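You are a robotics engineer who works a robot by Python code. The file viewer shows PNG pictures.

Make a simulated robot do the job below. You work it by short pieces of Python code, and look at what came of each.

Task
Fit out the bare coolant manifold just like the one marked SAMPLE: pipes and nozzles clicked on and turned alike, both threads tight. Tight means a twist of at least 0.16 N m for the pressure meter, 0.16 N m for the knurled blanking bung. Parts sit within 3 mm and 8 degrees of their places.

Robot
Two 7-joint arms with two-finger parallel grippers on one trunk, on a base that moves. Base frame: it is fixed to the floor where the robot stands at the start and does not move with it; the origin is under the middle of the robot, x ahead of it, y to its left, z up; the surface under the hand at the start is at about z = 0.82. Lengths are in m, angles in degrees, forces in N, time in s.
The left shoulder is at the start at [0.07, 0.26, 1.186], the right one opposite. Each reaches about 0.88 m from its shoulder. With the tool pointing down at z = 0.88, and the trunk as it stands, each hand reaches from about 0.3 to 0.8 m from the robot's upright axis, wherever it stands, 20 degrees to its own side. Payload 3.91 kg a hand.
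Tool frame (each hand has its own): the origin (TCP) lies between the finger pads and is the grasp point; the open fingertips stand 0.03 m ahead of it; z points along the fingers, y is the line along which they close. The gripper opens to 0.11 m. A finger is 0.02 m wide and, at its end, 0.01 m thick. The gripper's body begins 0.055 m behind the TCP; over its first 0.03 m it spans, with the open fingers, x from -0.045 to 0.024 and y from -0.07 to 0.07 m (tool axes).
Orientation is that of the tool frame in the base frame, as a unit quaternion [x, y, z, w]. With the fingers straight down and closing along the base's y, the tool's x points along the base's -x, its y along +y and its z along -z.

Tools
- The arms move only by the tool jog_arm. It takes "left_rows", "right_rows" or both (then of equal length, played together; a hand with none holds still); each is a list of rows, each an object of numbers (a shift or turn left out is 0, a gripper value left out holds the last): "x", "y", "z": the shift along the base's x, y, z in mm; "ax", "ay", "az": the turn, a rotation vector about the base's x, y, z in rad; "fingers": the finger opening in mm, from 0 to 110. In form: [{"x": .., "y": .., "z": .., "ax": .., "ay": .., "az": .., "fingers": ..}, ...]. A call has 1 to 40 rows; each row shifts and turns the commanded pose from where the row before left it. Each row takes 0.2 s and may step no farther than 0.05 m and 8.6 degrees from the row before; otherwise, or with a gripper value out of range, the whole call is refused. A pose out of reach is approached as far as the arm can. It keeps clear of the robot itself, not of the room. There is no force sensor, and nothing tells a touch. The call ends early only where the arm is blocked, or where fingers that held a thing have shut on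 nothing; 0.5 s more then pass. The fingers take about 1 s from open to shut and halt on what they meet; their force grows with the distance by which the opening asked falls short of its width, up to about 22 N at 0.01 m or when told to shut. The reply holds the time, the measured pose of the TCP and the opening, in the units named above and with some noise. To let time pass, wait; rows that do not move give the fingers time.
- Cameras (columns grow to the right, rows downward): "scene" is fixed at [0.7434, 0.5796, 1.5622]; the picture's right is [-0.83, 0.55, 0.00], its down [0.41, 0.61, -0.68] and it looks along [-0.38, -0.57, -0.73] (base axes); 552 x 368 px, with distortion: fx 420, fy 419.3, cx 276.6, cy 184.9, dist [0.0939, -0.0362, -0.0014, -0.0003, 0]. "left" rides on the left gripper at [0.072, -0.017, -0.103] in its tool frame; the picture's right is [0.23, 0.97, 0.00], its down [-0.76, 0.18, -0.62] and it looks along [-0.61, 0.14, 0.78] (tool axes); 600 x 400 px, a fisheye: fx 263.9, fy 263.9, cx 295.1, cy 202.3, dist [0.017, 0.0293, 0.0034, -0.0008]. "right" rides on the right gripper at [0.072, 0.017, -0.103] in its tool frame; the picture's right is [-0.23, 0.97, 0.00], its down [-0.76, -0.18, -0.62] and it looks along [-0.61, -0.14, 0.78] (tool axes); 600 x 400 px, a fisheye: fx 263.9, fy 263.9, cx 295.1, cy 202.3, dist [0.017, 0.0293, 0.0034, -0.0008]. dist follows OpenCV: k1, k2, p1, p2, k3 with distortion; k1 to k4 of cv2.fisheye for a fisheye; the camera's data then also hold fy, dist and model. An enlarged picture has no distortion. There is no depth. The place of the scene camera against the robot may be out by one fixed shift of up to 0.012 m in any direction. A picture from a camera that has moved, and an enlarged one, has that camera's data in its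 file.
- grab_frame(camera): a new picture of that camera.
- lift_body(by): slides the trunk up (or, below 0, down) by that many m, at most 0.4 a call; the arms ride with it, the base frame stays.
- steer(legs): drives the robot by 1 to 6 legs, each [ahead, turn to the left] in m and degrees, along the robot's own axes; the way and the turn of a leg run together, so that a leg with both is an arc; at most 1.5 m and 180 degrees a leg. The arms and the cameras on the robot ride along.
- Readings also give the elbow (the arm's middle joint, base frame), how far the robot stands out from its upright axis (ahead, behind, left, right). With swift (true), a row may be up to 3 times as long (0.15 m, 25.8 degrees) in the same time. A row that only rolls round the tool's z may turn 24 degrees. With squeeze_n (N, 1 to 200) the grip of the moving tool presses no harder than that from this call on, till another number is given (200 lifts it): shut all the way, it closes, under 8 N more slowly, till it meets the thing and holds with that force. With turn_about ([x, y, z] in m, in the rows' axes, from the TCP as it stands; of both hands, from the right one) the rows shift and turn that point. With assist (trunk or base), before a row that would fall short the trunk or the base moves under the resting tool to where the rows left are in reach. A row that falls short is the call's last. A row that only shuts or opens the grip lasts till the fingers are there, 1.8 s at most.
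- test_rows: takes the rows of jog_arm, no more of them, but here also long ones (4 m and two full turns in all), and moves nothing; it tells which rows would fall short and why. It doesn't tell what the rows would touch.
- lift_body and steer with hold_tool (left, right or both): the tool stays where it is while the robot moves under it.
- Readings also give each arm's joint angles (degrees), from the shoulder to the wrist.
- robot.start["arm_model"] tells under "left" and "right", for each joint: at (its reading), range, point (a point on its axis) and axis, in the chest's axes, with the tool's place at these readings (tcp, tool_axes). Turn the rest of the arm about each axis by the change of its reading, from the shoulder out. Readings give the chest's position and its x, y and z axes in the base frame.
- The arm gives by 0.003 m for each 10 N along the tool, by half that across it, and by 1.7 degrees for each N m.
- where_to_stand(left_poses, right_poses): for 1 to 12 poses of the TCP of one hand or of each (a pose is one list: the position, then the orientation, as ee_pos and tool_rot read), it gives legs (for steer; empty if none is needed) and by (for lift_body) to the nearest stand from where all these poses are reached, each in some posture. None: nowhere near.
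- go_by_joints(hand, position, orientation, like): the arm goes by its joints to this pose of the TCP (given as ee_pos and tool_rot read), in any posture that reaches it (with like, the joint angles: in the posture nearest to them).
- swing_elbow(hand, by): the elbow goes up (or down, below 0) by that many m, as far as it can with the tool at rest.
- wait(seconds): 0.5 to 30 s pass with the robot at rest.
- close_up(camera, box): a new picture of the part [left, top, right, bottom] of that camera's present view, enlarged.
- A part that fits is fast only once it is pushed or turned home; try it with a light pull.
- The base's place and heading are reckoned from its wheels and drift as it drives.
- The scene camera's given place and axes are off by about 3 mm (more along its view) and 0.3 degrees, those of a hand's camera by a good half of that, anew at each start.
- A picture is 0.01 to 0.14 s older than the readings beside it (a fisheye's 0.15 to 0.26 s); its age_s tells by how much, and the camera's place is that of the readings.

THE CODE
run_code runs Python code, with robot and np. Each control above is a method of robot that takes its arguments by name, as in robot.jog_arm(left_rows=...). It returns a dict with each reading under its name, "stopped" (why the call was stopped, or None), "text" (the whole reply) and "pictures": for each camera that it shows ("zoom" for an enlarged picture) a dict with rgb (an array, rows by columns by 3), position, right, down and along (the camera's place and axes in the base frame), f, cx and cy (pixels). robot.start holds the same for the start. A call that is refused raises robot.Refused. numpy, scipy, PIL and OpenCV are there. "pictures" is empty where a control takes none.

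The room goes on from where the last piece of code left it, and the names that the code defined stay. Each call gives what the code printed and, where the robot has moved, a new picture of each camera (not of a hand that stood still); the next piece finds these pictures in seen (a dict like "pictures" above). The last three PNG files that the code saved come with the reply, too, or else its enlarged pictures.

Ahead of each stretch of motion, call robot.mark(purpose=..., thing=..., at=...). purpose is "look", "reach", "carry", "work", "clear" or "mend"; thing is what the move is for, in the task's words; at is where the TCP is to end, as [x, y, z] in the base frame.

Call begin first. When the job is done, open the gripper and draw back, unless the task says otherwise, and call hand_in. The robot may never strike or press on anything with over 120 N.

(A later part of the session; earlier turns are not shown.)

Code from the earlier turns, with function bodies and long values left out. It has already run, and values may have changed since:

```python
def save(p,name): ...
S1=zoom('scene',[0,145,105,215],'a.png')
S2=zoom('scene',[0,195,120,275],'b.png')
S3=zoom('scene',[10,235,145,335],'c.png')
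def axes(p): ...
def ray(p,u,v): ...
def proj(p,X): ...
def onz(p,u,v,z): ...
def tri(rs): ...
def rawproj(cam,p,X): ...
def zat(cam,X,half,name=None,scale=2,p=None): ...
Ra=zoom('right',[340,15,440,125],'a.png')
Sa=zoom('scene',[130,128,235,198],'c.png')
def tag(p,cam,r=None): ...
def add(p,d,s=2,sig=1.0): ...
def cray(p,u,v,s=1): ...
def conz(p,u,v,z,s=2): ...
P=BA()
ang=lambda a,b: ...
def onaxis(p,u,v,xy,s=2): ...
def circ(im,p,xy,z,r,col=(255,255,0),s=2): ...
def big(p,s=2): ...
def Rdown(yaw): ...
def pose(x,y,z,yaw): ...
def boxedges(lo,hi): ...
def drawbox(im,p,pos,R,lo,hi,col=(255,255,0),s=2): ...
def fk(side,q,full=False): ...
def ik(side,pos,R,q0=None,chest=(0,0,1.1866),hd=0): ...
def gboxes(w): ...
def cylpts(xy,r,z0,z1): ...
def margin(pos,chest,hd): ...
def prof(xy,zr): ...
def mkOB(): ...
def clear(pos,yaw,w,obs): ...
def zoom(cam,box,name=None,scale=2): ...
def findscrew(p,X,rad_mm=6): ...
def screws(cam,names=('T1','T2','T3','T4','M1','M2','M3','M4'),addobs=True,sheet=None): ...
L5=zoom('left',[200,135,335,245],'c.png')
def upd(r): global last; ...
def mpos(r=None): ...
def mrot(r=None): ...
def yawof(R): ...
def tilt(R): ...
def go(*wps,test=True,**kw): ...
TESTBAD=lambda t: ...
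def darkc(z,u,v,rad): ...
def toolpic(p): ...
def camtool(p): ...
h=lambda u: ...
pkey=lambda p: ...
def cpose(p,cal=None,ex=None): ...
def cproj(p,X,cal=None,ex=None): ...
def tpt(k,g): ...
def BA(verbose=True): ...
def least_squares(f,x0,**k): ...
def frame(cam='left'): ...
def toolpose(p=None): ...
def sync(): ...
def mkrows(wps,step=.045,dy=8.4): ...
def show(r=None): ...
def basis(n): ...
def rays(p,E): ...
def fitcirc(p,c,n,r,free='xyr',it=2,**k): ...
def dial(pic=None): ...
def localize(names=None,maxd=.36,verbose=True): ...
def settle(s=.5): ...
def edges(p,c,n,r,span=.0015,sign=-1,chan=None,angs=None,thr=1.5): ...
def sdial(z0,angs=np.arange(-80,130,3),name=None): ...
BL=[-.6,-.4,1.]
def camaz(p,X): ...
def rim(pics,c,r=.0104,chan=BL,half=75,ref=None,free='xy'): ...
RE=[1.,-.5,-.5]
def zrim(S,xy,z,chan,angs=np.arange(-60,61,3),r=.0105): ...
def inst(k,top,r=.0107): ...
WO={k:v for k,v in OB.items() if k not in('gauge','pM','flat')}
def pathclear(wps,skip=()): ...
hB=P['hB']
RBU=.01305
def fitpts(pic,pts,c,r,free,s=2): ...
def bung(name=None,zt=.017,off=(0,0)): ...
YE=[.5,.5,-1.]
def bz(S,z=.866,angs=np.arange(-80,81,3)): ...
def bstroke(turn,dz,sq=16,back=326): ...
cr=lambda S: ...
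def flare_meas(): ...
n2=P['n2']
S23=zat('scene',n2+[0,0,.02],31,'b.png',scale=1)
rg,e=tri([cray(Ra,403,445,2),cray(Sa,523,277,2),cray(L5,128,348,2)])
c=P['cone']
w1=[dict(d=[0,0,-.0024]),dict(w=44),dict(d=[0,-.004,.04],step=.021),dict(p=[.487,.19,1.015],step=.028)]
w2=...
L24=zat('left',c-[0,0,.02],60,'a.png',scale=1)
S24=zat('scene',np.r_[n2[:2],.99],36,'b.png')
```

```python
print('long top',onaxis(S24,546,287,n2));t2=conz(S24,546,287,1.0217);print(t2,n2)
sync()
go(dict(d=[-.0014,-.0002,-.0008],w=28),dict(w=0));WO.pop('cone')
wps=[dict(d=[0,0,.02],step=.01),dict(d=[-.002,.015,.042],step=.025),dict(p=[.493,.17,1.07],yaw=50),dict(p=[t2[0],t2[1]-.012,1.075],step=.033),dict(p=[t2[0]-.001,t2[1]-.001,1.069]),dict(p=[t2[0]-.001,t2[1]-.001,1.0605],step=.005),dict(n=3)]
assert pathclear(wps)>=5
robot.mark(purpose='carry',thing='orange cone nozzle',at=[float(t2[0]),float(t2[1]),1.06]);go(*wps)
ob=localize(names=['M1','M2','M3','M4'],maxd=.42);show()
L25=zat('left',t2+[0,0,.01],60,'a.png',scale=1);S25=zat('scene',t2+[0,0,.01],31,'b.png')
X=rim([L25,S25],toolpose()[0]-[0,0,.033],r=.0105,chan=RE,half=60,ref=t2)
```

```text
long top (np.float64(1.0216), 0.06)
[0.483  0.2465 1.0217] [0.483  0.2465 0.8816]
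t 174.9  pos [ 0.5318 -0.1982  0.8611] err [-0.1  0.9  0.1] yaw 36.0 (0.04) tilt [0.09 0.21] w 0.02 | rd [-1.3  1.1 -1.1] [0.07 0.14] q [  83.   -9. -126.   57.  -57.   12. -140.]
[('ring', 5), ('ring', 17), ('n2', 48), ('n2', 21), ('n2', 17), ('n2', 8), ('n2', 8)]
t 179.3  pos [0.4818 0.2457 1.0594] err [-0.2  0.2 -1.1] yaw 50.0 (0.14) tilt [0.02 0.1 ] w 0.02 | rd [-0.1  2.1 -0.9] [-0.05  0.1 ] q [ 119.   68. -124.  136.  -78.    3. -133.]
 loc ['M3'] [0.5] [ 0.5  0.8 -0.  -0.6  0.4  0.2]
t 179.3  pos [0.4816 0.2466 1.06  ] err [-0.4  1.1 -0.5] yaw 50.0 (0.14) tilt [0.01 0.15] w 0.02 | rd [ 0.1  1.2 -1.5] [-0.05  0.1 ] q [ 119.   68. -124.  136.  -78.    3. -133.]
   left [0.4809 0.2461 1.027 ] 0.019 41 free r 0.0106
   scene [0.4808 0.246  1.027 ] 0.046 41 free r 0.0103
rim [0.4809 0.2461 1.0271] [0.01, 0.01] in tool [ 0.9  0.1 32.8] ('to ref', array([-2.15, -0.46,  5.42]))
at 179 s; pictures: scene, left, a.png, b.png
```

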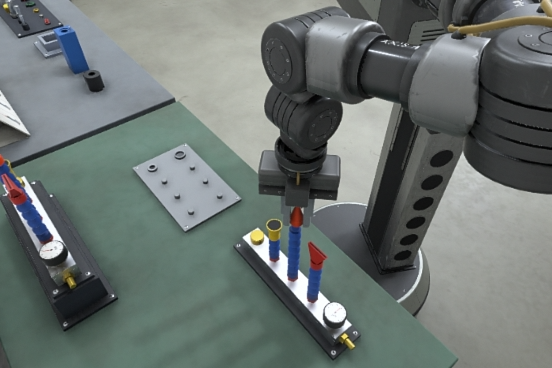

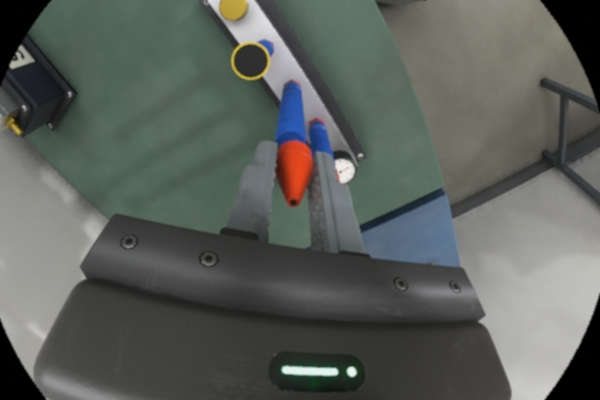

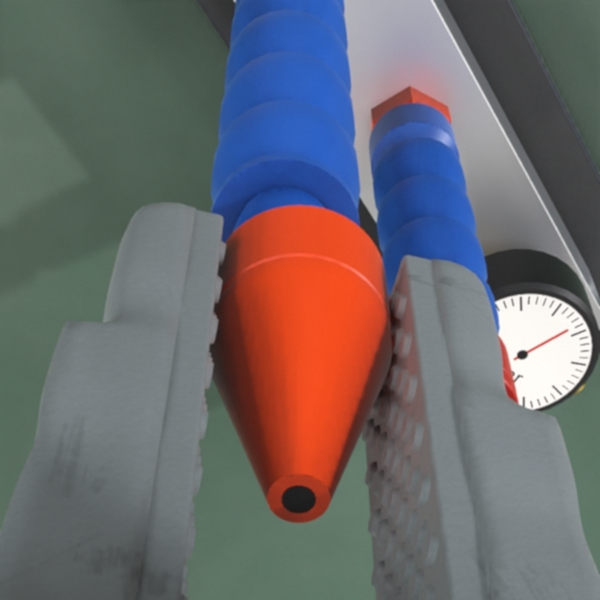

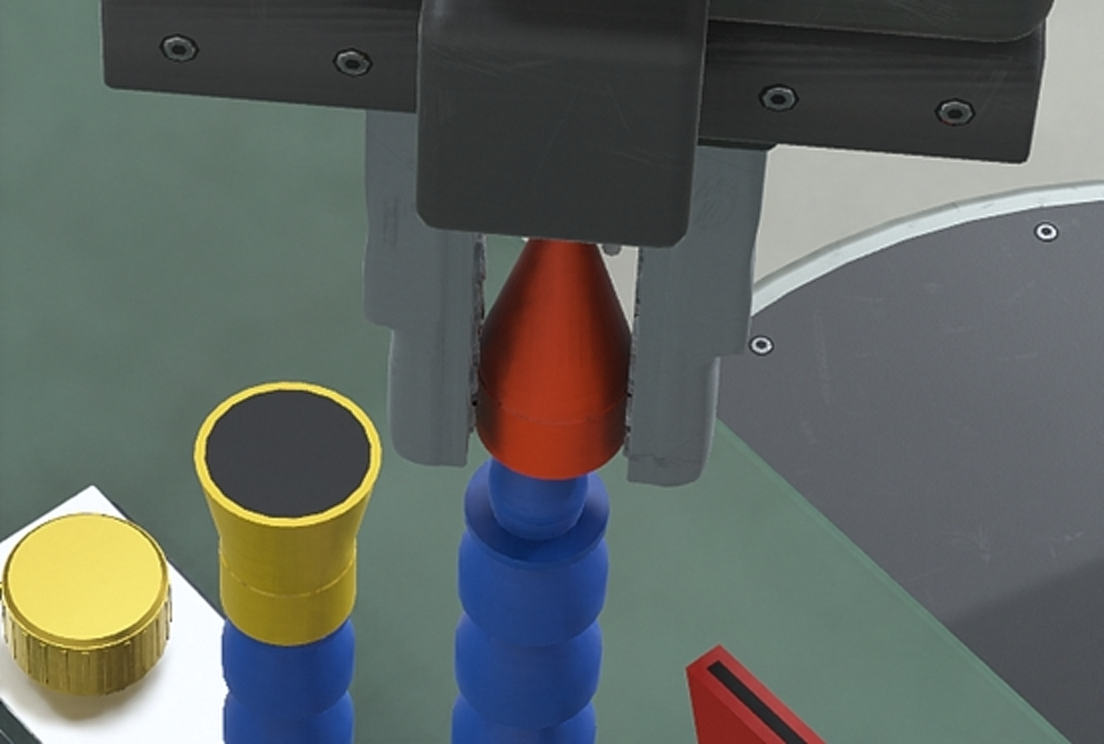

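```python
sync()
robot.mark(purpose='work',thing='orange cone nozzle',at=[float(t2[0]),float(t2[1]),1.043])
go(dict(d=[.0018,.0003,-.002]),dict(d=[0,0,-.0148],step=.004),dict(d=[0,0,-.005],step=.0025),dict(n=3))
ob=localize(names=['M1','M2','M3','M4'],maxd=.42);show()
L25=zat('left',t2+[0,0,.0],60,'a.png',scale=1);S25=zat('scene',t2+[0,0,.01],31,'b.png')
X=rim([L25,S25],toolpose()[0]-[0,0,.033],r=.0105,chan=RE,half=60,ref=t2);zrim(S25,t2,1.0105,RE)
```

```text
t 181.3  pos [0.4834 0.2467 1.0426] err [ 0.  -0.2  4.4] yaw 50.1 (-0.04) tilt [0.26 0.3 ] w 0.02 | rd [-0.1  1.5  0.6] [0.21 0.35] q [ 118.   67. -126.  135.  -76.   -0. -134.]
 loc ['M3'] [0.2] [-0.   0.5  0.1 -0.4 -0.   0.1]
t 181.3  pos [0.4836 0.2471 1.0429] err [0.2 0.2 4.7] yaw 50.1 (-0.04) tilt [0.27 0.32] w 0.02 | rd [-0.3  1.1  0.3] [0.21 0.35] q [ 118.   67. -126.  135.  -76.   -0. -134.]
   left [0.4831 0.2468 1.0099] 0.016 41 free r 0.0106
   scene [0.4827 0.2461 1.0099] 0.033 41 free r 0.0106
rim [0.483  0.2464 1.0105] [0.02, 0.02] in tool [ 1.2  0.1 32.4] ('to ref', array([ -0.09,  -0.08, -11.19]))
scene rim z 1.0107 0.032 41
at 181 s; pictures: scene, left, a.png, b.png
```

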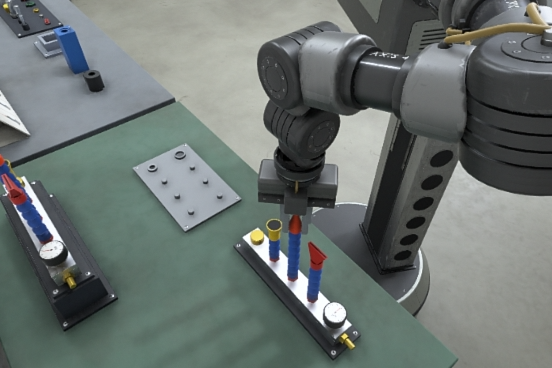

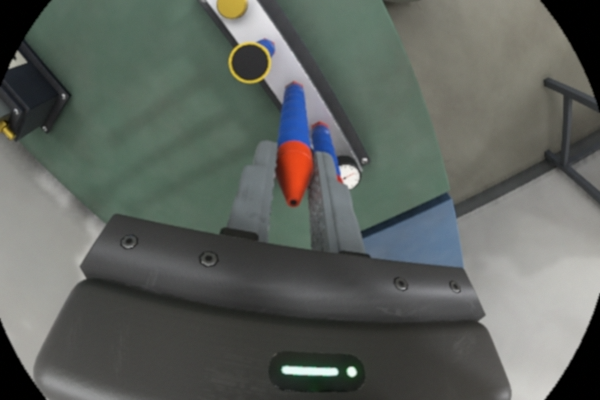

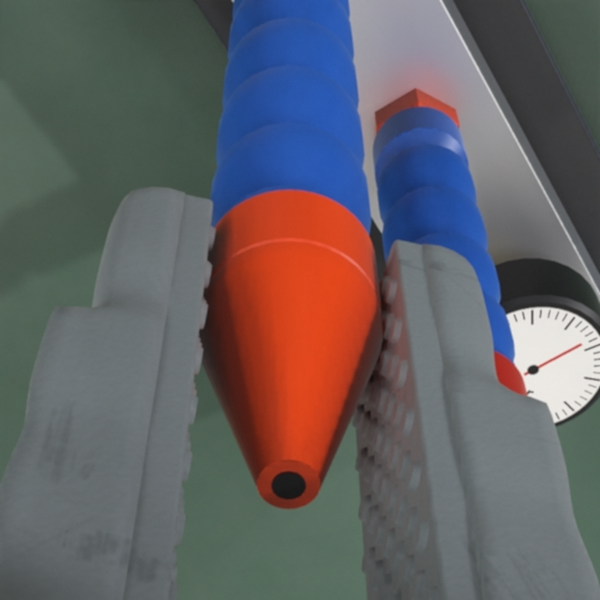

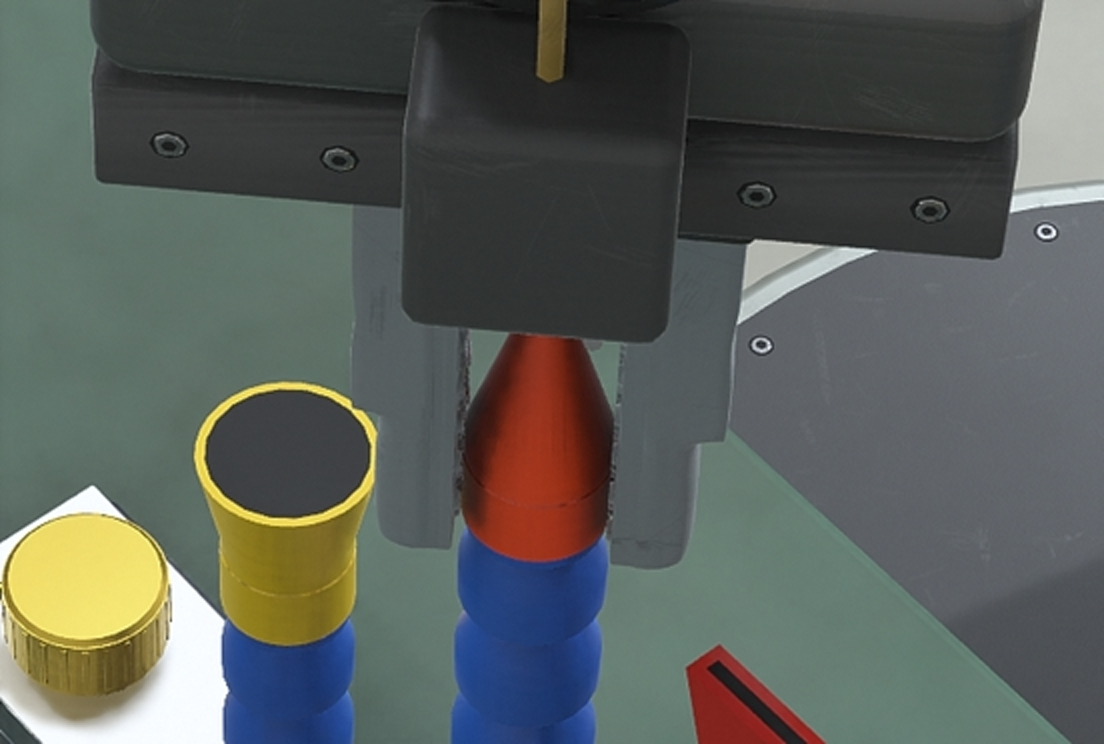

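```python
go(dict(d=[0,0,.0071],step=.003),dict(n=2))
ob=localize(names=['M1','M2','M3','M4'],maxd=.42);show()
S25=zat('scene',t2+[0,0,.01],31,'b.png',scale=1);zrim(S25,t2,1.0105,RE)
```

```text
t 182.4  pos [0.483  0.2469 1.043 ] err [-0.4 -0.  -2.3] yaw 50.1 (-0.06) tilt [-0.02  0.15] w 0.02 | rd [0.4 1.4 0.3] [-0.1   0.21] q [ 118.   68. -126.  135.  -76.    0. -134.]
 loc ['M3'] [0.4] [-0.5  0.6  0.2 -0.4 -0.4  0.1]
t 182.4  pos [0.4838 0.2472 1.0432] err [ 0.4  0.3 -2.1] yaw 50.1 (-0.08) tilt [0.01 0.17] w 0.02 | rd [-0.4  1.1  0.1] [-0.1   0.21] q [ 118.   68. -126.  135.  -76.    0. -134.]
scene rim z 1.0106 0.031 41
at 182 s; pictures: scene, b.png
```

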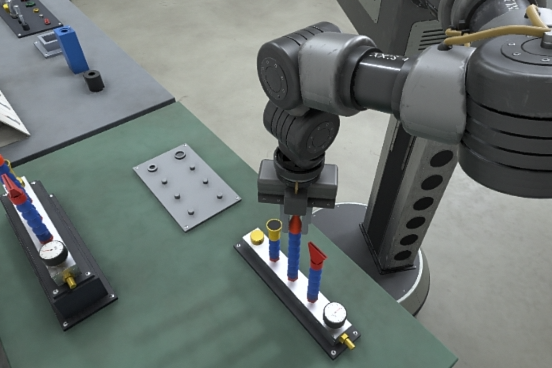

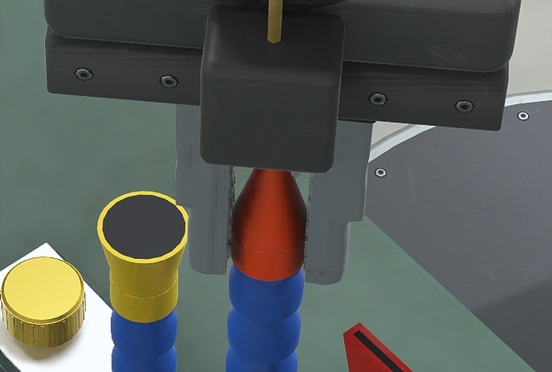

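```python
WO['n2']=np.r_[inst('n2',1.03),cylpts(P['n2'],.008,1.03,1.053)]
wps=[dict(d=[0,0,-.002]),dict(w=38),dict(d=[-.006,-.008,.022],step=.025),dict(d=[-.018,-.035,.024],step=.025),dict(p=[.46,.08,1.13],w=110,step=.035),dict(n=2)]
assert pathclear(wps[1:])>=4
robot.mark(purpose='clear',thing='coolant manifold',at=[.46,.08,1.13]);go(*wps)
SF=zat('scene',np.r_[n2[:2],.93],78,'a.png')
SS=zoom('scene',[0,140,150,340],'b.png')
zs=P['M1'][2]+.07
off=(conz(S3,389,412,zs)+conz(S3,614,286,zs)+conz(S1,347,398,zs)+conz(S1,66,525,zs)-P['M1']-P['M2']-P['M3']-P['M4'])/4
for k,zn,ch in (('n1',.9705,RE),('n2',1.0105,RE),('n3',.9305,YE)):
    print(k);zrim(zat('scene',P[k],31),P[k],.87,BL);zrim(zat('scene',np.r_[P[k][:2],zn],31),P[k],zn,ch)
print('sample (-0.07):');zrim(S2,P['n1']+off,.94,BL);zrim(S1,P['n1']+off,1.04,RE);zrim(S1,P['n2']+off,1.08,RE,angs=np.arange(0,70,2))
sdial(.892);Sx=zat('scene',hB,31);print('bung top',fitcirc(Sx,hB+[0,0,.016],[0,0,1],RBU,'z',span=.0005)[0][2]-hB[2])
Sx=zat('scene',np.r_[P['n2'][:2],1.0],40,'c.png')
```

```text
[('n2', 9), ('n2', 8), ('n2', 11), ('n2', 52), ('n2', 134)]
t 185.3  pos [0.4608 0.0798 1.1296] err [ 0.8 -0.2 -0.4] yaw 50.1 (-0.03) tilt [-0.17  0.14] w 0.1098 | rd [ 0.4  0.6 -0.1] [-0.05  0.1 ] q [ 122.   38. -114.  136.  -70.   15. -103.]
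n1
scene rim z 0.8701 0.04 41
scene rim z 0.9704 0.037 41
n2
scene rim z 0.8702 0.056 41
scene rim z 1.0103 0.035 41
n3
scene rim z 0.8702 0.055 41
scene rim z 0.9307 0.043 41
sample (-0.07):
scene rim z 0.9405 0.072 41
scene rim z 1.0405 0.077 41
scene rim z 1.0803 0.063 35
scene dial z 0.8919 (0.058, 70) xy off [-0.06  0.08]
bung top 0.016267154560658192
at 185 s; pictures: scene, left, a.png, b.png, c.png
```

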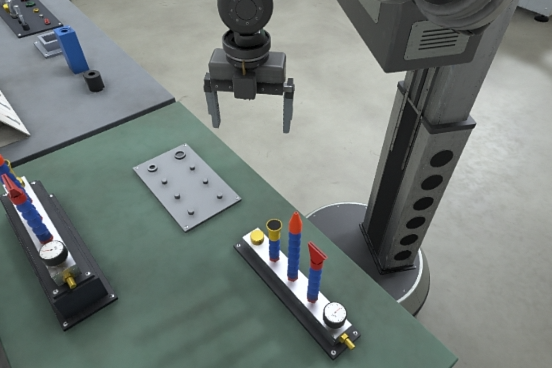

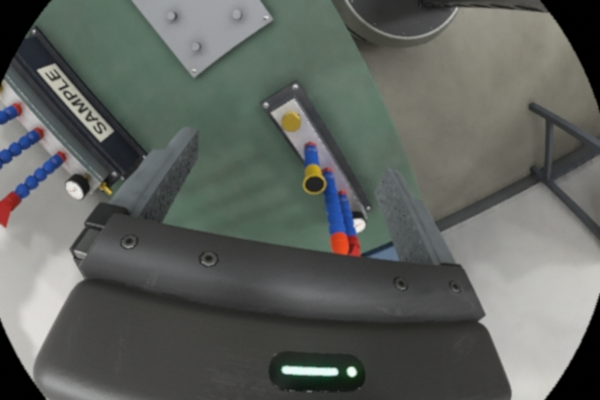

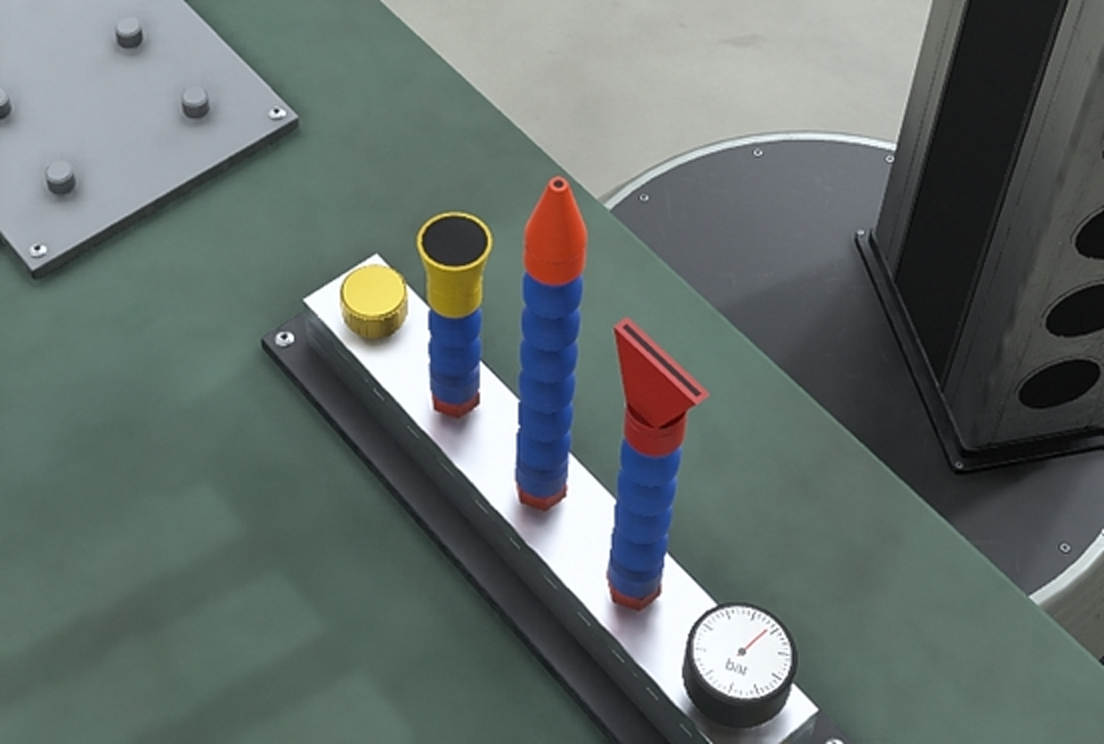

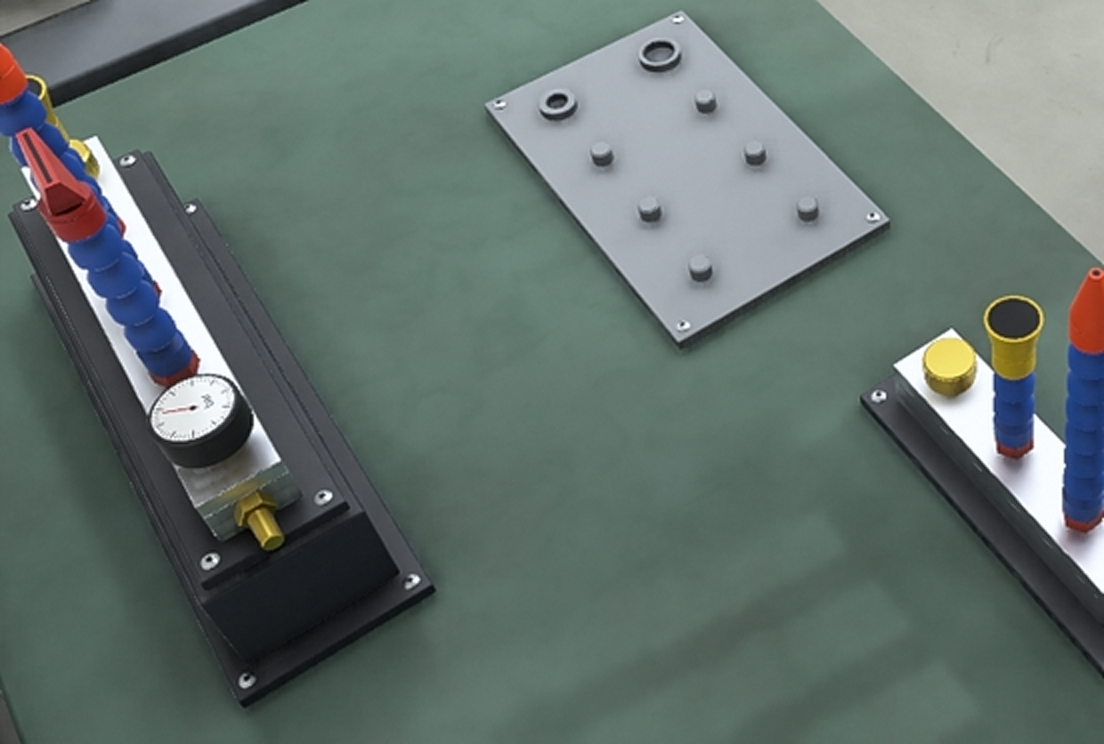

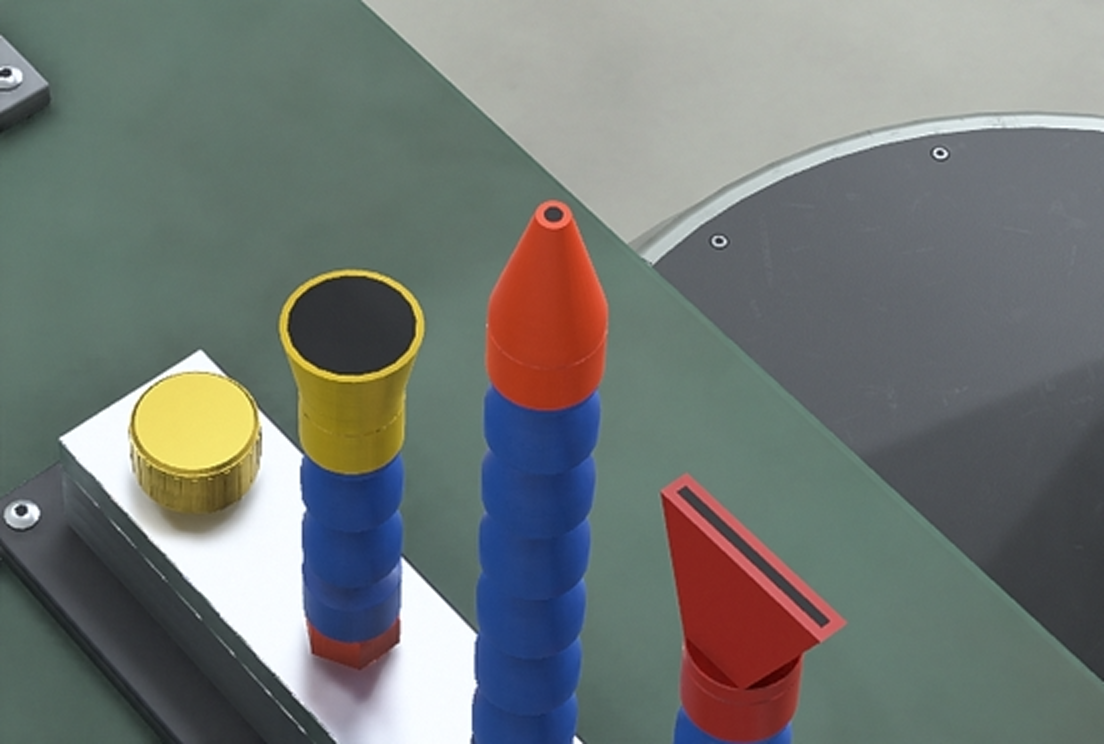

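Request:
hand_in()

```text
Handed in.
```

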